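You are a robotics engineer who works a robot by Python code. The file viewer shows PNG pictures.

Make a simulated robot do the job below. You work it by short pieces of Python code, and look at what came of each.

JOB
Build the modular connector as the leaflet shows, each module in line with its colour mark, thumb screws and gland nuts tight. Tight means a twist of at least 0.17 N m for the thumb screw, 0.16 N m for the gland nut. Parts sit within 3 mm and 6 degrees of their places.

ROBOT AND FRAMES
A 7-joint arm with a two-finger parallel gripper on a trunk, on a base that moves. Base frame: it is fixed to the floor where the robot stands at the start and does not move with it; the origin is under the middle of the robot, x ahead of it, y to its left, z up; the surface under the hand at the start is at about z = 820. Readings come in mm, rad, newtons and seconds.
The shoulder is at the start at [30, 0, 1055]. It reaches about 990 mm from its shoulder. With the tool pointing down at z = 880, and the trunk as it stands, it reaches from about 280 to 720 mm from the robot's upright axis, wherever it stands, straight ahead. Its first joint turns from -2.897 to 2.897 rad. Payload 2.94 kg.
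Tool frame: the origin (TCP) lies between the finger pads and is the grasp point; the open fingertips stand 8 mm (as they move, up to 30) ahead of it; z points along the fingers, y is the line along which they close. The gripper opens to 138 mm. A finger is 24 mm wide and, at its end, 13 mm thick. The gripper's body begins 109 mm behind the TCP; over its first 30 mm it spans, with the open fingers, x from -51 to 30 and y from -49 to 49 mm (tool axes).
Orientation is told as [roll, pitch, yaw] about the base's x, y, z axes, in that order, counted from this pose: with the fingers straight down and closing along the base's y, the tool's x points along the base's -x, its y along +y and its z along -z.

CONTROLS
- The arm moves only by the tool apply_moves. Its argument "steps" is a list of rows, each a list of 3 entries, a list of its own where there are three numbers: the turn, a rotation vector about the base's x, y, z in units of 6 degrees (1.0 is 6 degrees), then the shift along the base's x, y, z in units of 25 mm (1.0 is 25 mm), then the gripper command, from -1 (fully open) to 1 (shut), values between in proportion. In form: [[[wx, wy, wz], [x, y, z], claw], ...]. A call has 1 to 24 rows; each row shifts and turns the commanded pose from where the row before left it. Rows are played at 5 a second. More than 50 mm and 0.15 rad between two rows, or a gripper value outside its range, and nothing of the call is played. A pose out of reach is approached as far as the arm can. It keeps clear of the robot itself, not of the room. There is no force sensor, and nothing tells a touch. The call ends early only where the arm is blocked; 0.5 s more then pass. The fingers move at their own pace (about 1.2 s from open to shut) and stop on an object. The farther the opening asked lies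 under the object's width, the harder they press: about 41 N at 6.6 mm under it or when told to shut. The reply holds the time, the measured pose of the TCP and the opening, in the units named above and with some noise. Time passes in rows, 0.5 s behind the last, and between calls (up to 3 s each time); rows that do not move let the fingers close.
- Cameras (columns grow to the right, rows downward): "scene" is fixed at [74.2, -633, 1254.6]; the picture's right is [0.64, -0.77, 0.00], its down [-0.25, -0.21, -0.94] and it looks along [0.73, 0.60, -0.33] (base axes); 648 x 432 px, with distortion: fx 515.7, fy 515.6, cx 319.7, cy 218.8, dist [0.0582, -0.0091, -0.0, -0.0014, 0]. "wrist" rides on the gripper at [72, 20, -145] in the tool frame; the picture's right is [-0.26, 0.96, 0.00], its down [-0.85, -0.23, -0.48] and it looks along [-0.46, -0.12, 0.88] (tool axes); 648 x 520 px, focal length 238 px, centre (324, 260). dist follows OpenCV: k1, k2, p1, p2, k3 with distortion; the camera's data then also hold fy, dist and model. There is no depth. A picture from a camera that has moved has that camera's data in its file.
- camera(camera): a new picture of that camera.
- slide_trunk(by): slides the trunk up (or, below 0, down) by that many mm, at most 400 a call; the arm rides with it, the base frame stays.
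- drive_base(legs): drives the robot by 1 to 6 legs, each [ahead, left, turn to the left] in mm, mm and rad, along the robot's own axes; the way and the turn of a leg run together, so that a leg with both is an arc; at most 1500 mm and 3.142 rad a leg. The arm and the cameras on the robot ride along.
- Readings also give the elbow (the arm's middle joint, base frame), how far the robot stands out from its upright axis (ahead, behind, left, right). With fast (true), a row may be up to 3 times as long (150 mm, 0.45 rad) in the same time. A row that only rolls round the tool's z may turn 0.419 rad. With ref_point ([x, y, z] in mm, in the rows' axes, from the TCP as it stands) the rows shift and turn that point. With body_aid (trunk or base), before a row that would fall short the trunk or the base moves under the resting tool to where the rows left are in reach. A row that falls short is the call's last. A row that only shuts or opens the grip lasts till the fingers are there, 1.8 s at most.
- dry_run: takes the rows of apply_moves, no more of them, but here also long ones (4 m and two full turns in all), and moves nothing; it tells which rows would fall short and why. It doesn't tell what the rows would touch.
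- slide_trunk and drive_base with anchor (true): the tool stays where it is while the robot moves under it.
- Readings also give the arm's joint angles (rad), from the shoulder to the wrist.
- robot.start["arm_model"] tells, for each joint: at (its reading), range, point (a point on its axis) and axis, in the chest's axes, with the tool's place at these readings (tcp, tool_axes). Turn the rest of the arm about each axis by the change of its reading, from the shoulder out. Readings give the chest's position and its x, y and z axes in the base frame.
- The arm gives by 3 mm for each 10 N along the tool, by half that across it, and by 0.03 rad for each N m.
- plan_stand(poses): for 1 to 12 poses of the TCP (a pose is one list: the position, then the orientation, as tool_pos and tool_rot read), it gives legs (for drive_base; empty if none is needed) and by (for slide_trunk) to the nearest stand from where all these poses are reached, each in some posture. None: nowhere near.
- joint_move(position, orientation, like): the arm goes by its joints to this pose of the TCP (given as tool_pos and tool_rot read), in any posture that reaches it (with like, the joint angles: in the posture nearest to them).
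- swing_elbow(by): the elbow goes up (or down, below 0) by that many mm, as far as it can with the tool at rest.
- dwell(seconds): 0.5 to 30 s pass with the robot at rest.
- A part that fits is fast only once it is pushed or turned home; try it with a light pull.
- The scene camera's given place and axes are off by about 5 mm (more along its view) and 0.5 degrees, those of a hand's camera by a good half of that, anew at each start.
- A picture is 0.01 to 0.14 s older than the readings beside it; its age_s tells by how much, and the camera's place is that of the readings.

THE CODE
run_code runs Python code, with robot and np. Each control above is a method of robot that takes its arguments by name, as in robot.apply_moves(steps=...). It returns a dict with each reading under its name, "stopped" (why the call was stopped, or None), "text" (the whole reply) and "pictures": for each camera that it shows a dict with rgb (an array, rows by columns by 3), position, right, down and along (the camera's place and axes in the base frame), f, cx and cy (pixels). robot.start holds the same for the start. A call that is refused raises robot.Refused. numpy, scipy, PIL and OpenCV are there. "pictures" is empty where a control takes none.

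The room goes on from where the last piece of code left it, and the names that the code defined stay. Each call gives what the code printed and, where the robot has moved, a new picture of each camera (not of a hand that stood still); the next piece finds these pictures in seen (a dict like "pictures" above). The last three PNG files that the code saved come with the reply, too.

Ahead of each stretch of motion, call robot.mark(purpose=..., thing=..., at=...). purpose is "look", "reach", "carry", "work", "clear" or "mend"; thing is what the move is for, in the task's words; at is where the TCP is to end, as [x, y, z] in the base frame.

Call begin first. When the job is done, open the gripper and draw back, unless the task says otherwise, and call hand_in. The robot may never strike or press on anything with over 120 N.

Request:
begin()

```text
The code runs in /workdir/runs/start0.
clock: 0.0
tool_pos: [423.3, -19.5, 1108.3]
tool_rot: [0.0, 0.0, -0.001]
width: 137.8
joint angles: [-0.157, 0.026, -0.211, 1.735, 0.005, 1.381, -0.056]
elbow: [75.5, 0.5, 1412.0]
trunk travel left (down, up): [-275.0, 179.0]
robot x, y, heading: [0.8, -2.9, 0.001]
stands out: [474.0, 283.0, 283.0, 283.0]
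chest position: [-0.9, 0.2, 1054.3]
chest axes: [[1.0, 0.0, 0.0], [0.0, 1.0, 0.0], [0.0, 0.0, 1.0]]
at 0 s; pictures: scene, wrist
```

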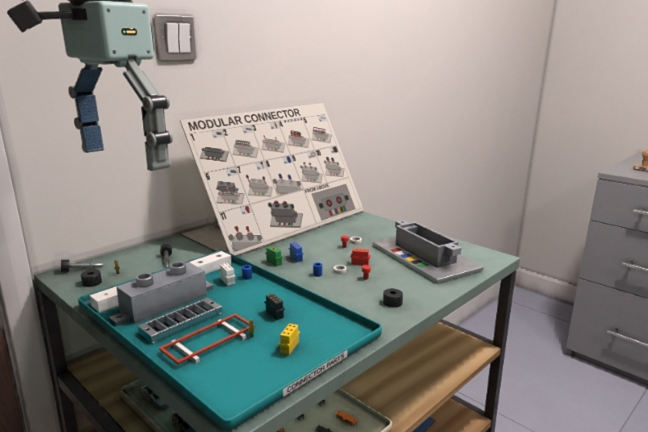

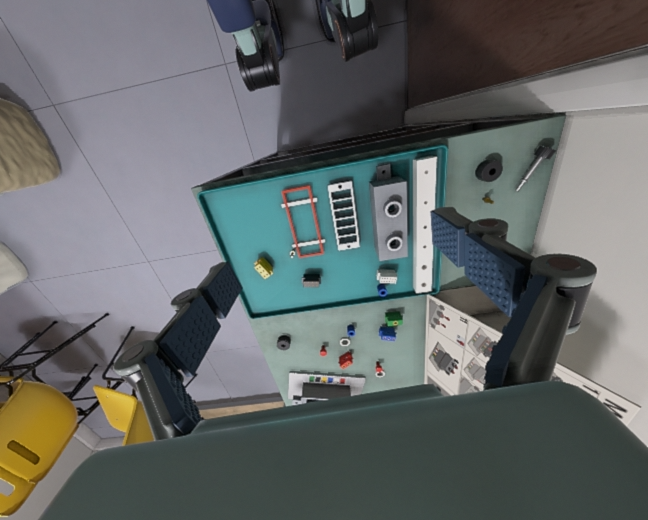

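```python
from PIL import Image
import cv2, json
s=robot.start
print({k:v for k,v in s.items() if k not in('pictures',)})
for k,p in s['pictures'].items():
    print(k,{a:b for a,b in p.items() if a!='rgb'})
def crop(rgb,box,sc,name):
    x0,y0,x1,y1=box
    im=Image.fromarray(rgb[y0:y1,x0:x1]).resize(((x1-x0)*sc,(y1-y0)*sc),Image.BICUBIC)
    im.save(name)
sc=s['pictures']['scene']['rgb']
crop(sc,(170,90,380,260),6,'a.png')
crop(sc,(30,200,300,380),5,'b.png')
crop(sc,(250,200,520,340),5,'c.png')
```

```text
{'stopped': None, 'text': 'clock: 0.0\ntool_pos: [423.3, -19.5, 1108.3]\ntool_rot: [0.0, 0.0, -0.001]\nwidth: 137.8\njoint angles: [-0.157, 0.026, -0.211, 1.735, 0.005, 1.381, -0.056]\nelbow: [75.5, 0.5, 1412.0]\ntrunk travel left (down, up): [-275.0, 179.0]\nrobot x, y, heading: [0.8, -2.9, 0.001]\nstands out: [474.0, 283.0, 283.0, 283.0]\nchest position: [-0.9, 0.2, 1054.3]\nchest axes: [[1.0, 0.0, 0.0], [0.0, 1.0, 0.0], [0.0, 0.0, 1.0]]', 'clock': 0.0, 'tool_pos': [423.3, -19.5, 1108.3], 'tool_rot': [0.0, 0.0, -0.001], 'width': 137.8, 'joint angles': [-0.157, 0.026, -0.211, 1.735, 0.005, 1.381, -0.056], 'elbow': [75.5, 0.5, 1412.0], 'trunk travel left (down, up)': [-275.0, 179.0], 'robot x, y, heading': [0.8, -2.9, 0.001], 'stands out': [474.0, 283.0, 283.0, 283.0], 'chest position': [-0.9, 0.2, 1054.3], 'chest axes': [[1.0, 0.0, 0.0], [0.0, 1.0, 0.0], [0.0, 0.0, 1.0]], 'arm_model': {'at': [-0.1576, 0.02688, -0.21171, 1.73433, 0.00576, 1.38073, -0.05515], 'range': [[-2.86234, 2.86234], [-1.46608, 2.05949], [-2.56563, 2.56563], [0.03491, 2.56563], [-2.86234, 2.86234], [-2.00713, 2.00713], [-3.00197, 3.00197]], 'point': [[30.0, 0.0, -140.0], [30.0, 0.0, 0.0], [32.9, 0.5, 108.0], [73.7, -0.3, 359.0], [190.0, -6.6, 371.4], [423.4, -19.5, 326.5], [423.4, -19.5, 256.5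]], 'axis': [[0.0, 0.0, -1.0], [-0.1569, 0.9876, 0.0], [0.0266, 0.0042, 0.9996], [0.0541, 0.9985, -0.0057], [0.9805, -0.0542, -0.1888], [0.0552, 0.9985, 0.0001], [0.0001, 0.0001, -1.0]], 'slides': [False, False, False, False, False, False, False], 'tcp': [423.4, -19.4, 54.5], 'tool_axes': [[-1.0, 0.0002, -0.0001], [0.0002, 1.0, 0.0001], [0.0001, 0.0001, -1.0]]}}
scene {'position': array([  74.2, -633. , 1254.6]), 'right': array([ 0.6371, -0.7708,  0.    ]), 'down': array([-0.2547, -0.2105, -0.9438]), 'along': array([ 0.7275,  0.6013, -0.3304]), 'f': 515.7, 'cx': 319.7, 'cy': 218.8, 'fy': 515.6, 'dist': array([ 0.0582, -0.0091, -0.    , -0.0014,  0.    ]), 'model': 'radial', 'age_s': 0.025}
wrist {'position': array([3.5270e+02, 1.1000e+00, 1.2539e+03]), 'right': array([ 2.633e-01,  9.647e-01, -3.000e-04]), 'down': array([ 0.8485, -0.2315,  0.476 ]), 'along': array([ 0.4591, -0.1256, -0.8795]), 'f': 238.4, 'cx': 324.0, 'cy': 260.0, 'age_s': 0.052}
at 0 s; pictures: a.png, b.png, c.png
```

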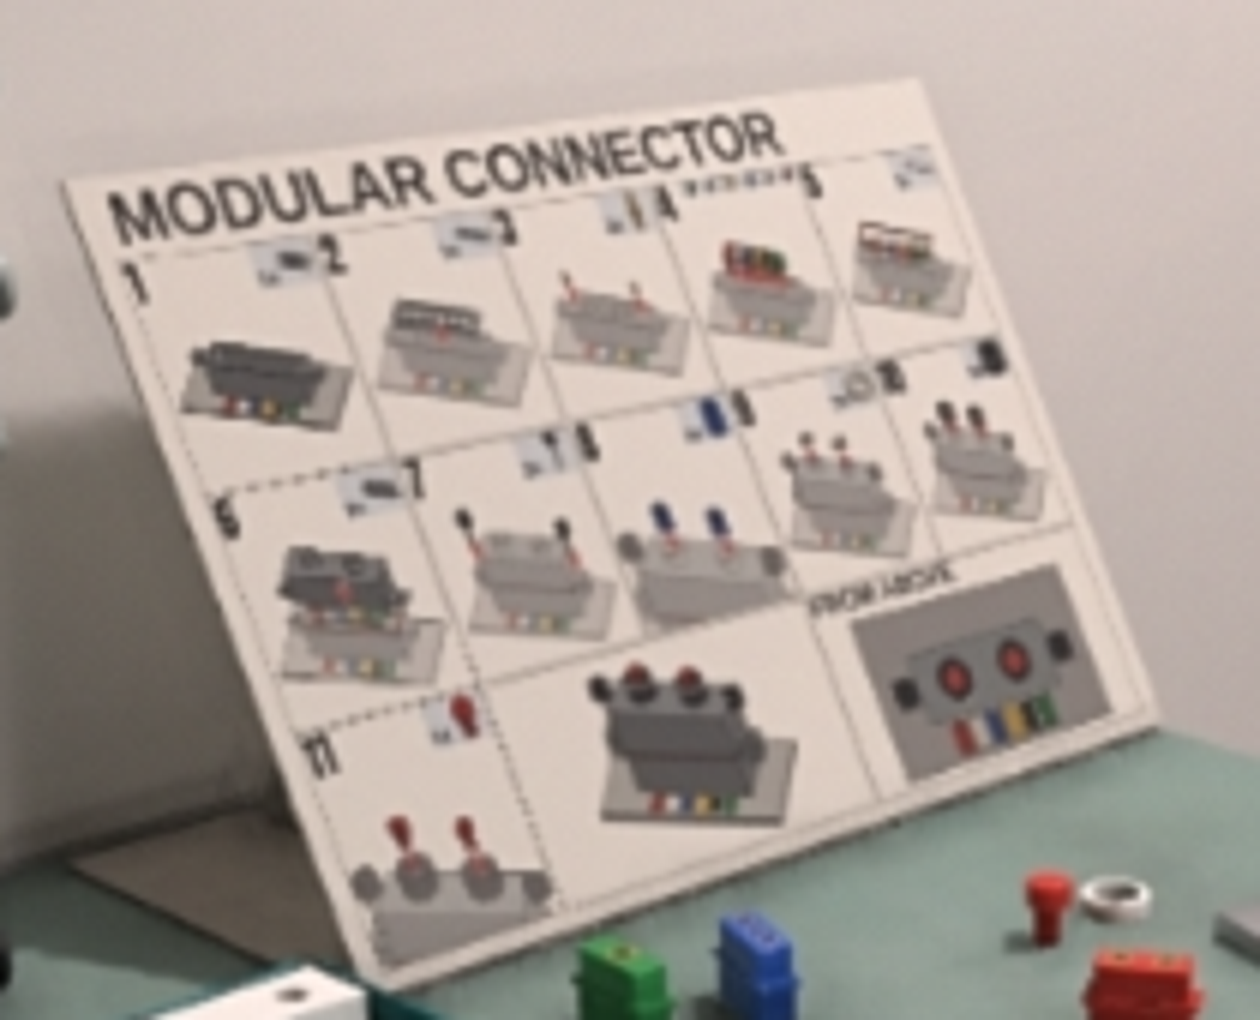

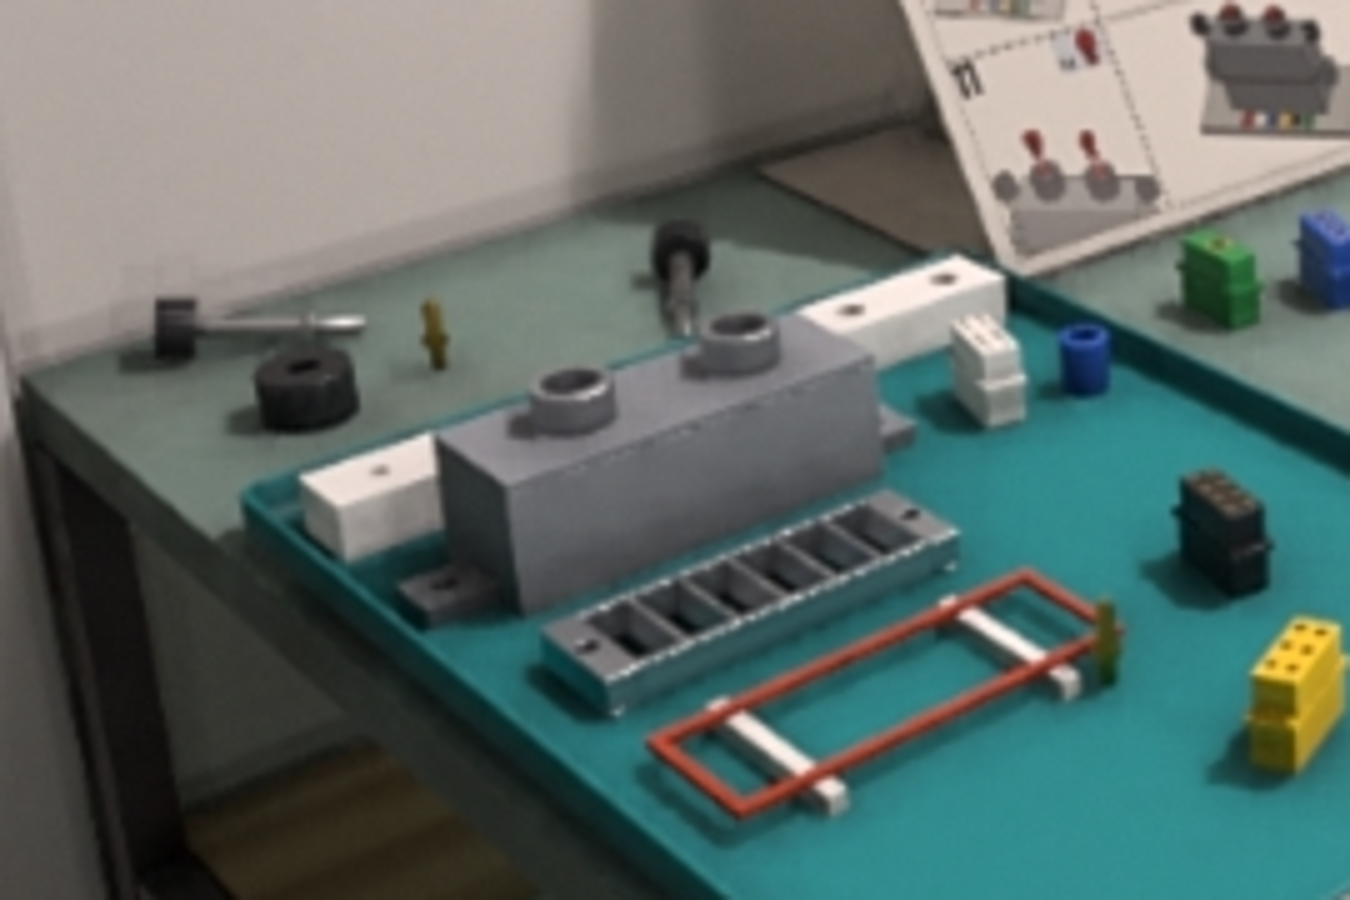

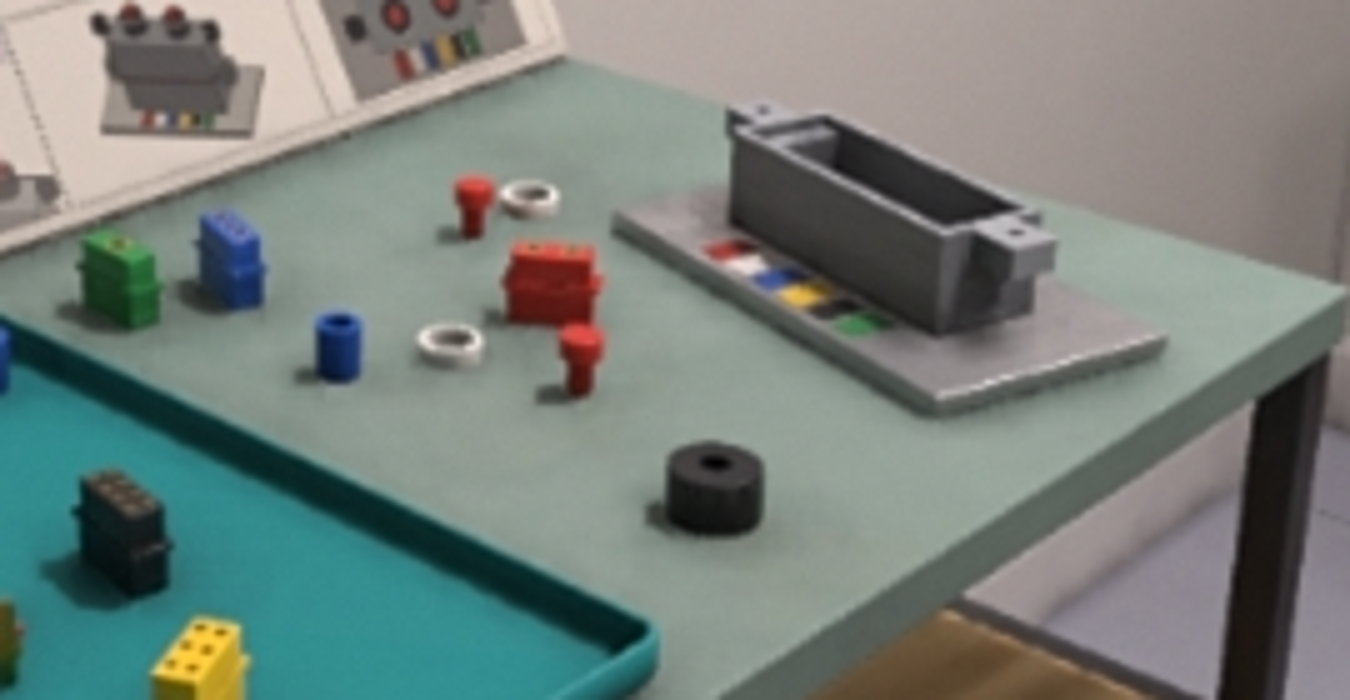

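```python
def avg(cam,n=8):
    ps=[robot.camera(camera=cam)['pictures'][cam] for _ in range(n)]
    p=dict(ps[-1]); p['rgb']=np.clip(np.mean([q['rgb'].astype(float) for q in ps],0)+.5,0,255).astype(np.uint8)
    for k in('position','right','down','along'): p[k]=np.mean([q[k] for q in ps],0)
    p['pos_sd']=np.std([q['position'] for q in ps],0)
    return p
S0=avg('scene',16); W0=avg('wrist',16)
print(W0['position'],W0['pos_sd'])
def crop(rgb,box,sc,name,grid=None,pts=None,gamma=1.0,lines=None):
    from PIL import ImageDraw
    if isinstance(rgb,dict): rgb=rgb['rgb']
    x0,y0,x1,y1=[int(v) for v in box]
    x0=max(x0,0);y0=max(y0,0);x1=min(x1,rgb.shape[1]);y1=min(y1,rgb.shape[0])
    a=rgb[y0:y1,x0:x1]
    if gamma!=1: a=(255*(a/255.)**gamma).astype(np.uint8)
    im=Image.fromarray(a).resize(((x1-x0)*sc,(y1-y0)*sc),Image.LANCZOS)
    d=ImageDraw.Draw(im)
    if grid:
        for x in range((x0//grid+1)*grid,x1,grid):
            X=(x-x0+.5)*sc; d.line([X,0,X,8],fill=(255,255,0)); d.text((X+2,8),str(x),fill=(255,255,0))
        for y in range((y0//grid+1)*grid,y1,grid):
            Y=(y-y0+.5)*sc; d.line([0,Y,8,Y],fill=(255,255,0)); d.text((10,Y-5),str(y),fill=(255,255,0))
    if lines is not None:
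        for L in lines:
            d.line([((u-x0+.5)*sc,(v-y0+.5)*sc) for u,v in L],fill=(255,0,255))
    if pts is not None:
        for u,v in pts:
            X=(u-x0+.5)*sc;Y=(v-y0+.5)*sc
            d.line([X-4,Y,X+4,Y],fill=(0,255,0));d.line([X,Y-4,X,Y+4],fill=(0,255,0))
    if name: im.save(name)
    return im
src=np.float32([[180.5,119.5],[323,103],[363,211.5],[231.5,255]])
dst=np.float32([[0,0],[1400,0],[1400,1000],[0,1000]])
H=cv2.getPerspectiveTransform(src,dst)
Image.fromarray(cv2.warpPerspective(S0['rgb'],H,(1400,1000),flags=cv2.INTER_LANCZOS4)).save('a.png')
crop(W0,(230,130,450,320),6,'b.png',10)
crop(W0,(260,290,480,410),6,'c.png',10)
```

```text
[3.5270e+02 1.1000e+00 1.2539e+03] [1.13686838e-13 2.22044605e-16 0.00000000e+00]
at 0 s; pictures: a.png, b.png, c.png
```

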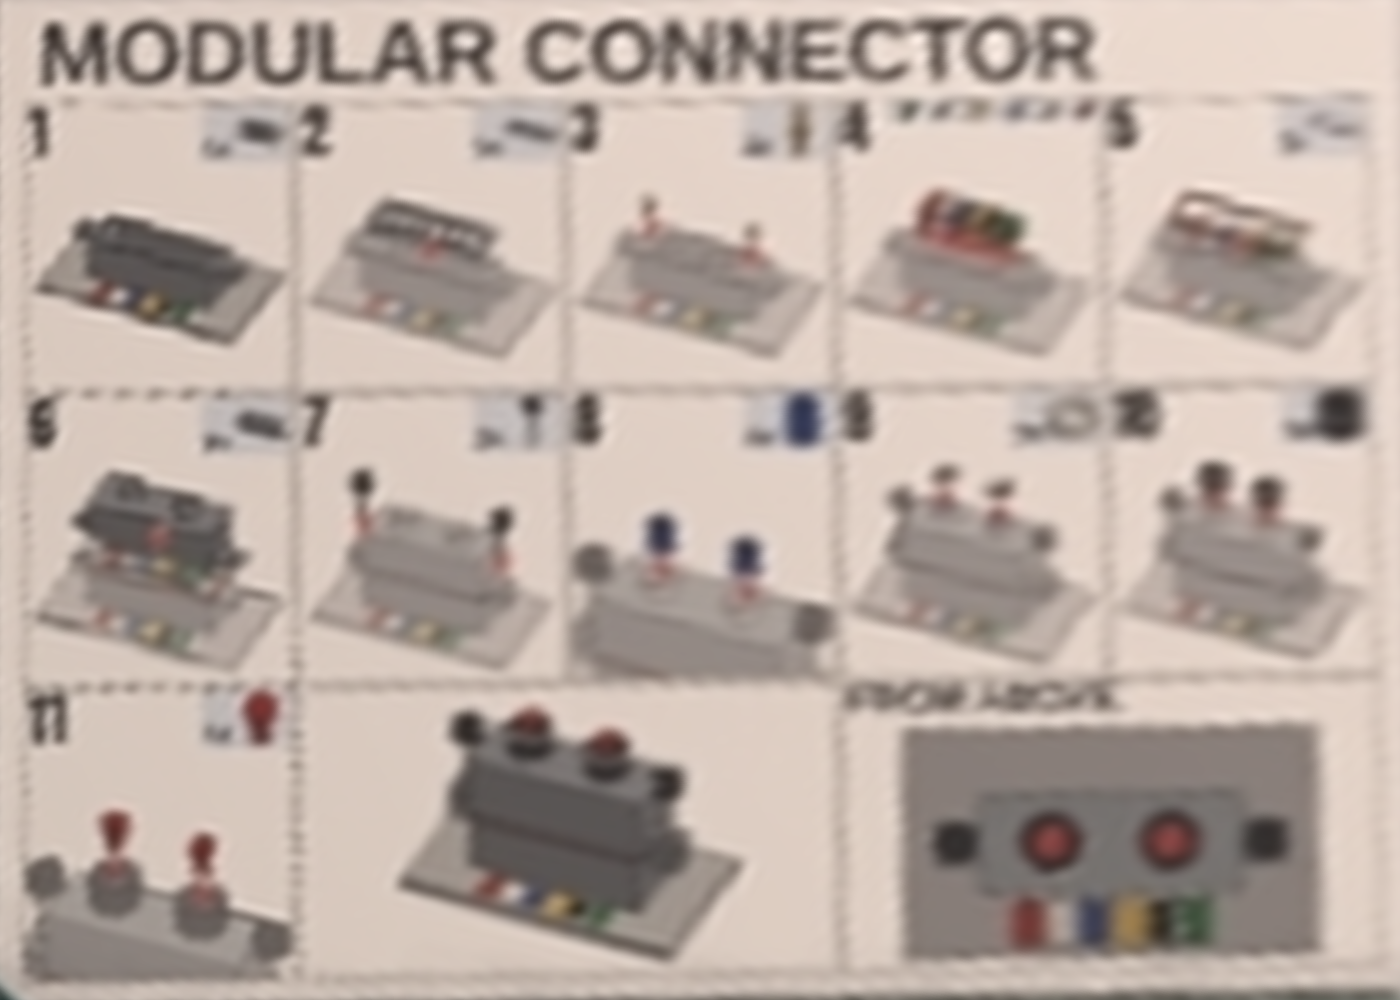

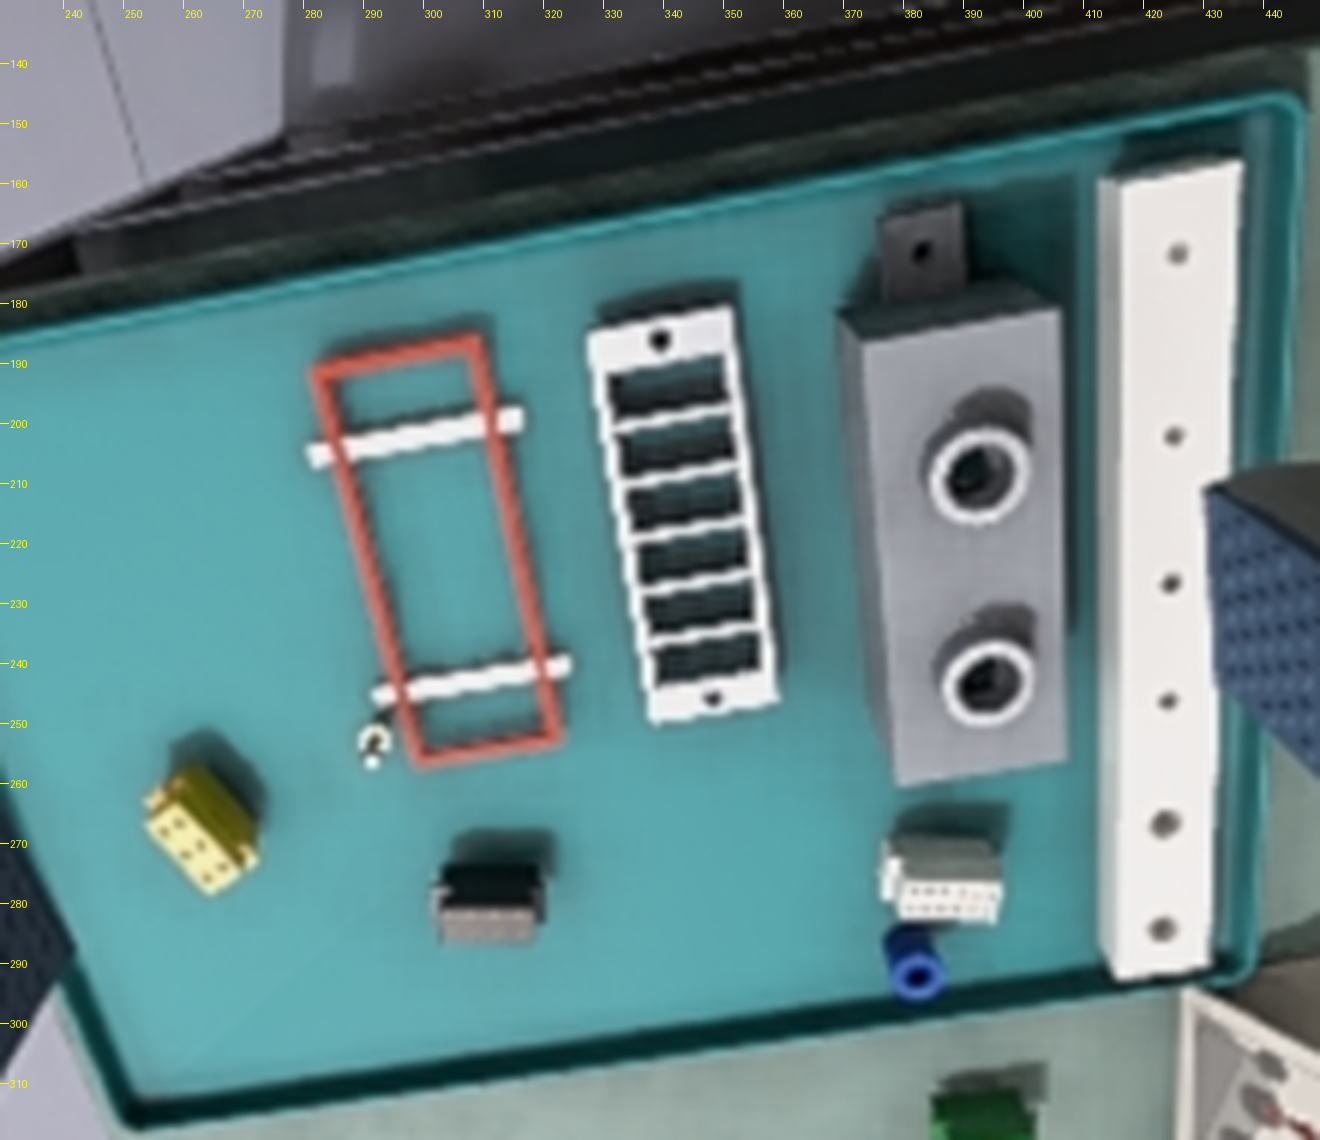

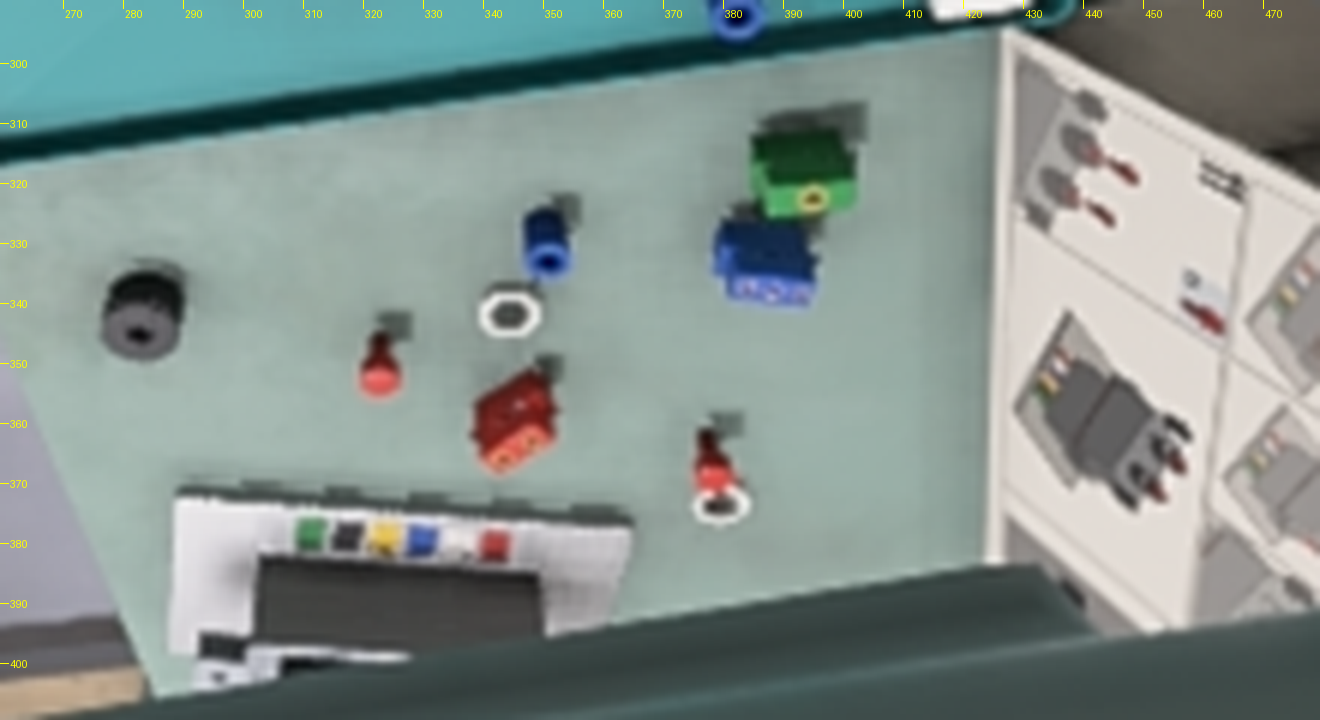

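```python
from scipy.spatial.transform import Rotation as Rot
from scipy.optimize import least_squares
np.set_printoptions(precision=2,suppress=True,linewidth=160)
def camR(p):
    R=np.array([p['right'],p['down'],p['along']],float)
    u,_,vt=np.linalg.svd(R); return u@vt
def KD(p):
    K=np.array([[p['f'],0,p['cx']],[0,p.get('fy',p['f']),p['cy']],[0,0,1.]])
    return K,np.array(p.get('dist',np.zeros(5)),float)
PO=0.5  # pixel centre offset: array index + .5 = camera coordinate (to be checked)
def proj(p,X):
    X=np.atleast_2d(np.array(X,float)); K,D=KD(p)
    Y=(X-p['position'])@camR(p).T
    uv,_=cv2.projectPoints(Y.reshape(-1,1,3),np.zeros(3),np.zeros(3),K,D)
    return uv.reshape(-1,2)-PO
def ray(p,uv):
    K,D=KD(p)
    n=cv2.undistortPoints((np.array(uv,float)+PO).reshape(-1,1,2),K,D).reshape(-1,2)
    d=np.c_[n,np.ones(len(n))]@camR(p)
    return d/np.linalg.norm(d,axis=1)[:,None]
def onz(p,uv,z):
    d=ray(p,uv); t=(z-p['position'][2])/d[:,2]
    return np.squeeze(p['position']+d*t[:,None])
def tri(*obs):
    A=np.zeros((3,3));b=np.zeros(3)
    for p,uv in obs:
        d=ray(p,uv)[0];M=np.eye(3)-np.outer(d,d);A+=M;b+=M@p['position']
    X=np.linalg.solve(A,b)
    return X,[ (proj(p,X)[0]-uv).round(1).tolist() for p,uv in obs]
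crop(S0,(50,230,200,340),9,'a.png',10)
crop(S0,(150,240,320,380),8,'b.png',10)
crop(S0,(320,205,490,315),8,'c.png',10)
```

```text
at 0 s; pictures: a.png, b.png, c.png
```

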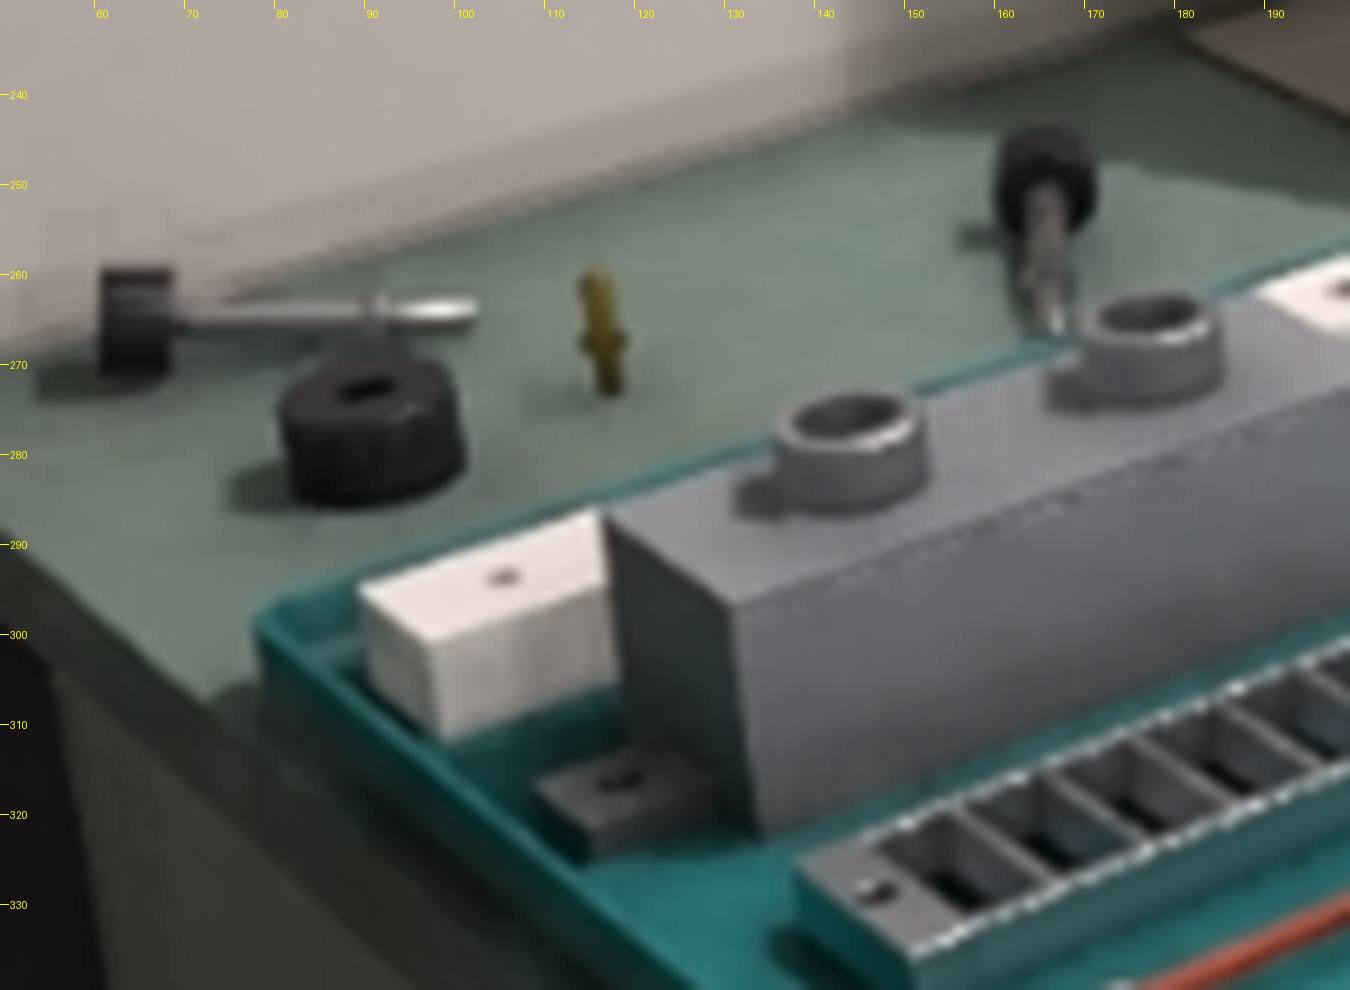

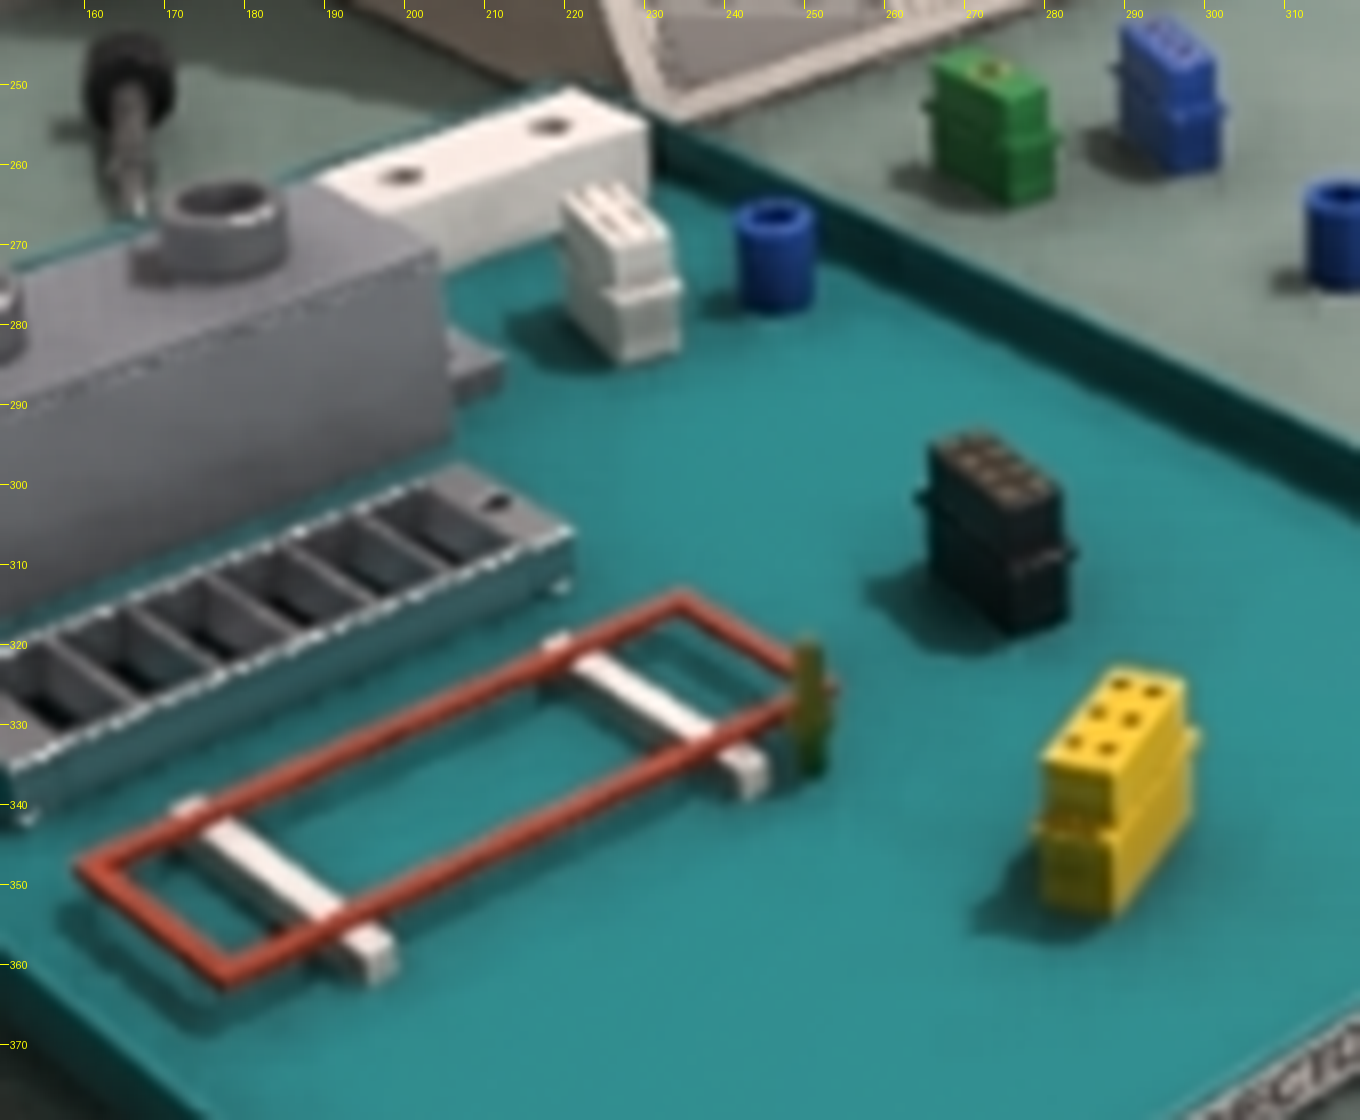

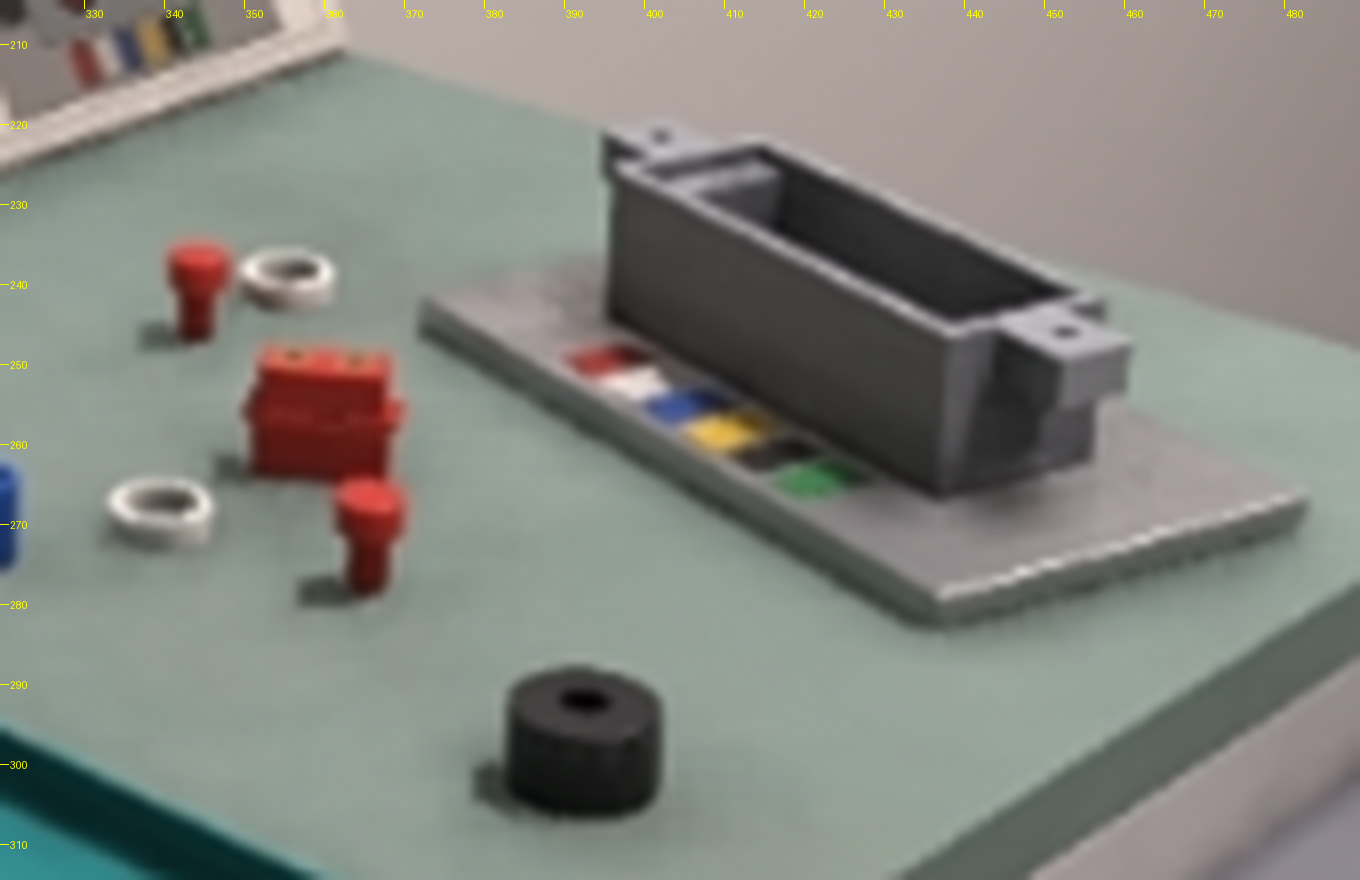

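```python
def cp(box,sc,X,Y): return np.array([box[0]+X/sc-.5, box[1]+Y/sc-.5])
sa=lambda X,Y:cp((50,230),9,X,Y); sb=lambda X,Y:cp((150,240),8,X,Y); s_c=lambda X,Y:cp((320,205),8,X,Y)
wb=lambda X,Y:cp((230,130),6,X,Y); wc=lambda X,Y:cp((260,290),6,X,Y)
M={
'frame h1':(sa(876,892),wb(660,340)),
'frame h2':(sb(497,502),wb(713,698)),
'hood ear1':(sa(620,780),wb(922,251)),
'gland1':(sa(849,416),wb(979,475)),
'gland2':(sa(1150,315),wb(986,682)),
'bar1':(sa(505,577),wb(1178,253)),
'bar5':(sb(403,176),wb(1165,823)),
'bar6':(sb(550,126),wb(1162,929)),
'hood c1':(sa(735,603),wb(862,342)),
'hood c2':(sa(603,513),wb(1061,309)),
'hood c3':(sb(438,251),wb(897,785)),
'blue1':(sb(775,214),wb(917,975)),
'green':(sb(990,69),wc(813,198)),
'black':(sb(995,465),wb(487,925)),
'yellow':(sb(1114,717),wb(193,853)),
'white':(sb(615,208),wb(949,900)),
'blueM':(sb(1168,41),wc(771,291)),
'gask1':(sb(226,974),wb(318,373)),
'gask2':(sb(88,866),wb(476,340)),
'gask3':(sb(682,598),wb(556,738)),
'pin1':(sb(809,642),wb(372,762)),
'nut1':(s_c(584,700),wc(140,333)),
'plug1':(s_c(370,495),wc(380,380)),
'plug2':(s_c(198,255),wc(716,477)),
'ring1':(s_c(162,502),wc(510,314)),
'ring2':(s_c(288,270),wc(721,505)),
'redM':(s_c(326,358),wc(516,452)),
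'plate1':(s_c(938,598),wc(176,497)),
'plate2':(s_c(421,303),wc(631,527)),
'ear':(s_c(1066,331),wc(218,678)),
'mgreen':(s_c(820,478),wc(311,533)),
'mred':(s_c(608,360),wc(495,546)),
}
for k,(a,b) in M.items():
    print(k,*tri((S0,a),(W0,b)))
crop(W0,(440,120,580,260),8,'a.png',10)
```

```text
frame h1 [439.43   5.69 837.17] [[0.7, -0.3], [0.1, -0.6]]
frame h2 [553.74  -4.18 836.66] [[0.2, -0.1], [0.0, -0.2]]
hood ear1 [436.69  81.84 831.85] [[0.3, -0.1], [0.1, -0.3]]
gland1 [485.42  77.56 885.99] [[0.2, -0.1], [0.0, -0.2]]
gland2 [545.39  71.56 886.51] [[0.0, -0.0], [0.0, -0.1]]
bar1 [453.06 146.5  844.07] [[0.3, -0.1], [0.1, -0.3]]
bar5 [634.75 130.15 844.36] [[-0.1, 0.1], [-0.0, 0.1]]
bar6 [677.04 126.16 844.57] [[-0.0, 0.0], [-0.0, 0.0]]
hood c1 [447.48  55.78 871.  ] [[0.1, -0.0], [0.0, -0.1]]
hood c2 [452.93 107.12 869.88] [[0.2, -0.1], [0.0, -0.2]]
hood c3 [580.4   44.26 870.39] [[0.4, -0.3], [0.1, -0.5]]
blue1 [673.63  41.48 846.02] [[-0.2, 0.2], [-0.0, 0.2]]
green [760.69  55.78 851.2 ] [[-0.2, 0.2], [-0.0, 0.3]]
black [608.33 -95.66 853.41] [[0.1, -0.1], [0.0, -0.1]]
yellow [ 554.61 -179.65  853.46] [[0.7, -0.6], [0.1, -0.7]]
white [637.55  55.29 856.5 ] [[-0.1, 0.1], [-0.0, 0.1]]
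blueM [804.24  34.05 851.06] [[-0.1, 0.1], [-0.0, 0.1]]
gask1 [423.45 -92.41 831.06] [[0.8, -0.4], [0.1, -0.7]]
gask2 [427.18 -45.57 830.98] [[0.4, -0.2], [0.0, -0.3]]
gask3 [556.8  -57.44 831.85] [[0.2, -0.1], [0.0, -0.2]]
pin1 [ 540.33 -113.53  850.31] [[0.3, -0.3], [0.0, -0.3]]
nut1 [ 775.46 -218.47  837.12] [[-0.1, 0.1], [-0.0, 0.1]]
plug1 [ 822.63 -129.08  842.64] [[-0.2, 0.3], [-0.0, 0.3]]
plug2 [920.13  -4.16 843.12] [[-0.3, 0.4], [-0.0, 0.5]]
ring1 [817.31 -71.21 825.89] [[-0.1, 0.2], [-0.0, 0.2]]
ring2 [962.02  -5.07 826.62] [[-0.2, 0.3], [0.0, 0.3]]
redM [870.28 -82.65 850.55] [[-0.0, 0.1], [-0.0, 0.1]]
plate1 [ 890.1  -244.22  826.63] [[-0.0, 0.1], [-0.0, 0.1]]
plate2 [966.   -47.69 826.63] [[-0.1, 0.1], [-0.0, 0.1]]
ear [ 955.09 -240.75  872.54] [[-0.1, 0.1], [-0.0, 0.1]]
mgreen [ 929.17 -191.52  828.17] [[-0.1, 0.2], [-0.0, 0.2]]
mred [ 960.28 -111.23  828.44] [[-0.1, 0.1], [-0.0, 0.1]]
at 0 s; pictures: a.png
```

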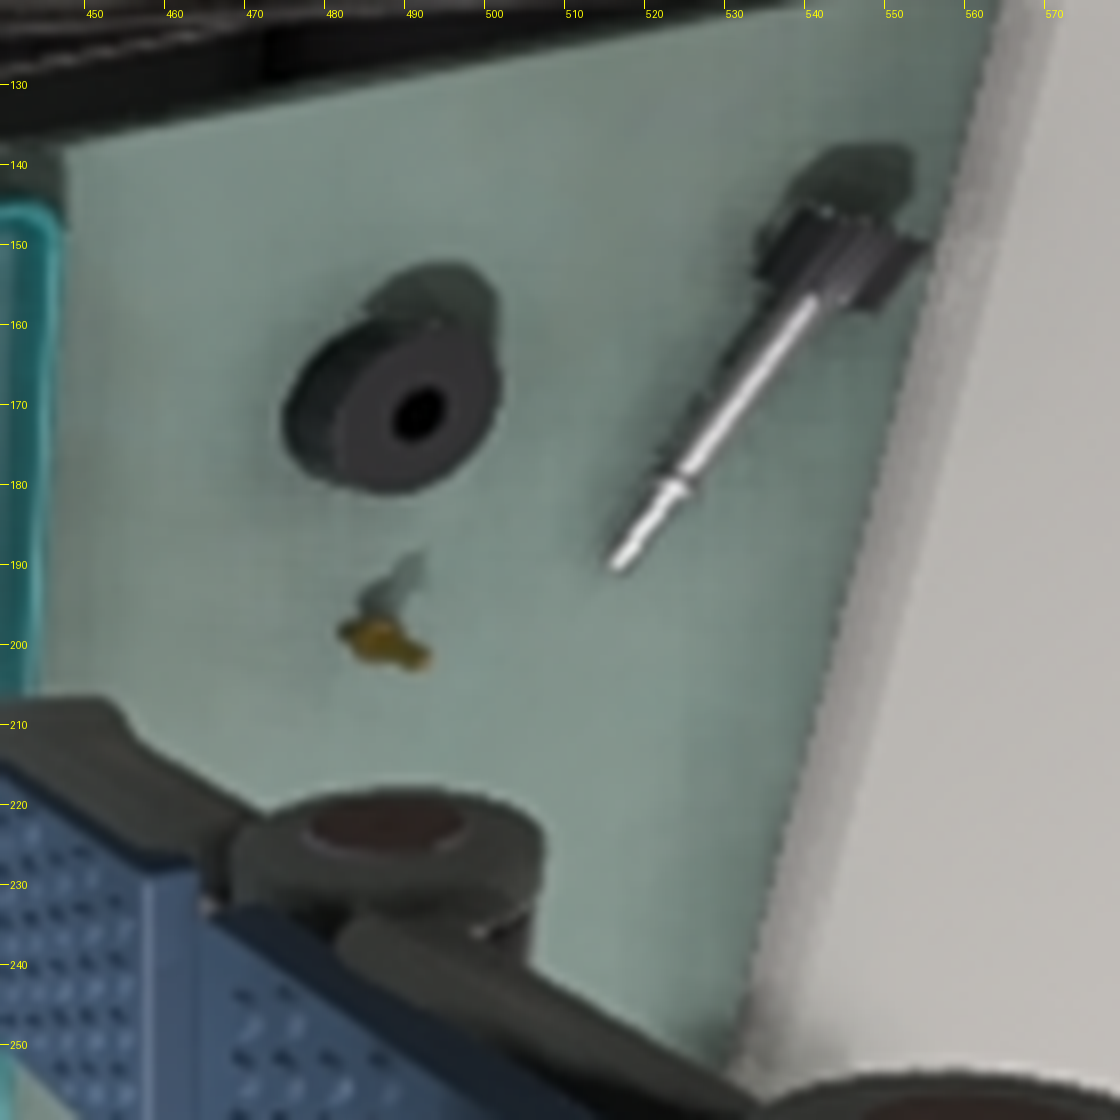

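```python
from PIL import ImageDraw
def ortho(p,cx,cy,hx,hy,z,res,name=None,ang=0,grid=50,gamma=1.0,lines=None,pts=None):
    # picture up = direction ang (base +x at 0), picture left = +y
    n=int(2*hx/res); m=int(2*hy/res)
    a=hx-(np.arange(n)+.5)*res; b=hy-(np.arange(m)+.5)*res
    A,B=np.meshgrid(a,b,indexing='ij')
    c,s_=np.cos(ang),np.sin(ang)
    X=np.c_[(cx+c*A-s_*B).ravel(),(cy+s_*A+c*B).ravel(),np.full(A.size,z)]
    Y=(X-p['position'])@camR(p).T
    K,D=KD(p); x=Y[:,0]/Y[:,2];y=Y[:,1]/Y[:,2];r2=x*x+y*y
    f=1+D[0]*r2+D[1]*r2*r2
    xd=x*f+2*D[2]*x*y+D[3]*(r2+2*x*x); yd=y*f+D[2]*(r2+2*y*y)+2*D[3]*x*y
    u=(K[0,0]*xd+K[0,2]-PO).reshape(n,m).astype(np.float32);v=(K[1,1]*yd+K[1,2]-PO).reshape(n,m).astype(np.float32)
    u[Y[:,2].reshape(n,m)<=0]=-10
    o=cv2.remap(p['rgb'],u,v,cv2.INTER_LANCZOS4)
    if gamma!=1: o=(255*(o/255.)**gamma).astype(np.uint8)
    im=Image.fromarray(o); d=ImageDraw.Draw(im)
    def tp(P):
        dx,dy=P[0]-cx,P[1]-cy; aa=c*dx+s_*dy; bb=-s_*dx+c*dy
        return ((hy-bb)/res,(hx-aa)/res)
    if grid:
        ox,oy=(cx,cy) if ang==0 else (0,0)
        for x in np.arange(np.ceil((ox-hx)/grid)*grid,ox+hx,grid):
            Yp=(hx-(x-ox))/res; d.line([0,Yp,10,Yp],fill=(255,255,0)); d.text((12,Yp-5),'%g'%x,fill=(255,255,0))
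            for y in np.arange(np.ceil((oy-hy)/grid)*grid,oy+hy,grid):
                Xp=(hy-(y-oy))/res; d.ellipse([Xp-1,Yp-1,Xp+1,Yp+1],fill=(255,255,0))
        for y in np.arange(np.ceil((oy-hy)/grid)*grid,oy+hy,grid):
            Xp=(hy-(y-oy))/res; d.line([Xp,0,Xp,10],fill=(255,255,0)); d.text((Xp+2,10),'%g'%y,fill=(255,255,0))
    if lines is not None:
        for L in lines: d.line([tp(P) for P in L],fill=(255,0,255))
    if pts is not None:
        for P in pts:
            X_,Y_=tp(P); d.line([X_-5,Y_,X_+5,Y_],fill=(0,255,0));d.line([X_,Y_-5,X_,Y_+5],fill=(0,255,0))
    if name: im.save(name)
    return im
ortho(W0,700,30,420,400,820,0.7,'a.png'); ortho(S0,750,30,420,400,820,0.7,'b.png')
wd=lambda X,Y:cp((440,120),8,X,Y)
for k,(a,b) in {'nut2':(sa(366,387),wd(420,414)),'pin2':(sa(595,270),wd(420,660)),'pin2b':(sa(609,392),wd(347,631)),'scr tip':(sa(478,311),wd(614,567)),'scr col':(sa(377,312),wd(676,488)),'scr headc':(sa(137,320),wd(838,258))}.items():
    print(k,*tri((S0,a),(W0,b)))
for k,(a,b) in {'leaf bl':((231.5,255),(427,294.5))}.items(): print(k,*tri((S0,np.array(a)),(W0,np.array(b))))
print(onz(S0,[362.5,211],820))
print(onz(S0,sa(1047,182),831),onz(S0,sa(1052,328),826))
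```

```text
nut2 [481.76 252.22 841.12] [[0.3, -0.1], [0.1, -0.3]]
pin2 [530.94 248.99 851.23] [[0.1, -0.0], [0.0, -0.1]]
pin2b [531.96 250.84 822.03] [[0.4, -0.1], [0.2, -0.5]]
scr tip [532.15 305.01 825.22] [[-0.0, 0.0], [-0.0, 0.0]]
scr col [515.62 314.1  828.47] [[0.5, -0.1], [0.3, -0.6]]
scr headc [474.53 335.11 834.93] [[0.3, -0.0], [0.2, -0.3]]
leaf bl [720.39 137.62 827.46] [[-0.0, 0.0], [-0.0, 0.0]]
[1149.66  106.6   820.  ]
[646.69 259.14 831.  ] [605.05 198.17 826.  ]
at 0 s; pictures: a.png, b.png
```

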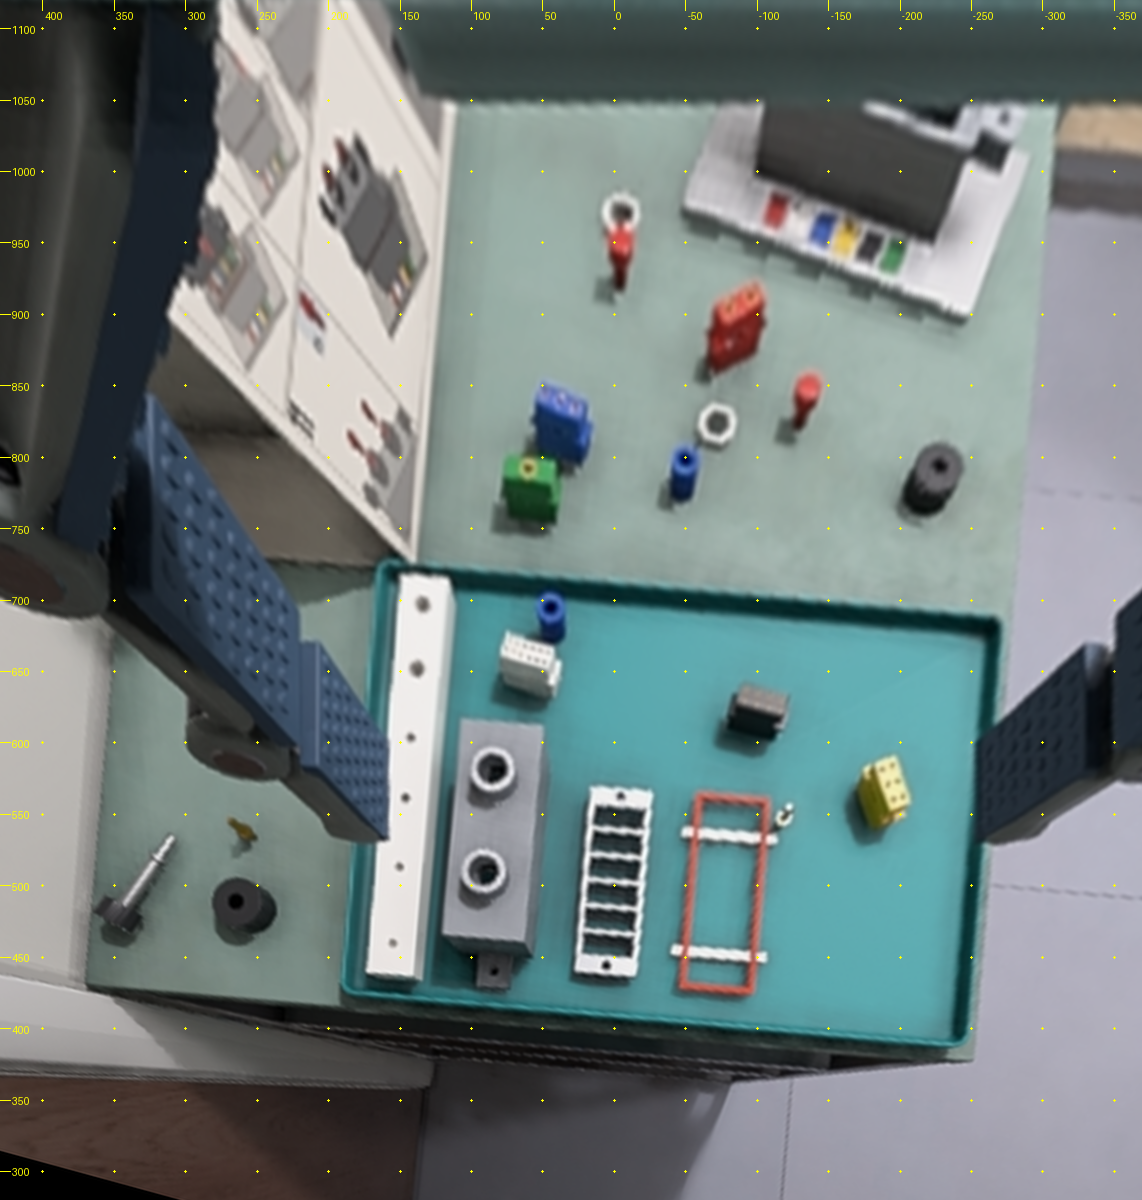

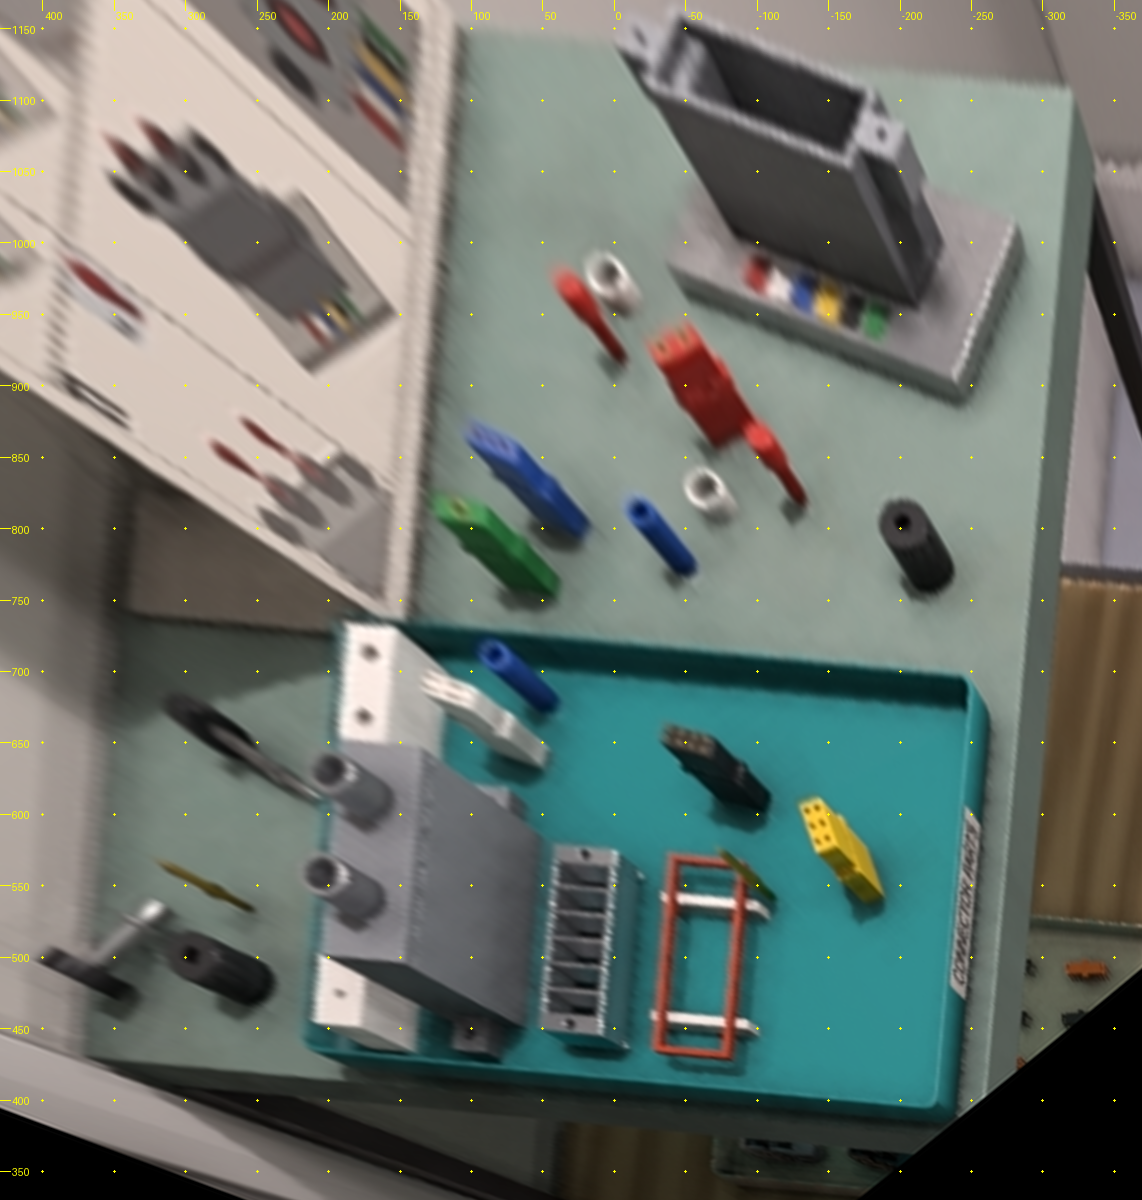

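```python
ortho(W0,700,-500,1000,1200,0,2,'a.png',grid=200)
crop(W0,(180,0,648,200),3,'b.png',20,gamma=0.7)
crop(S0,(0,0,260,432),3,'c.png',20,gamma=0.7)
```

```text
at 0 s; pictures: a.png, b.png, c.png
```

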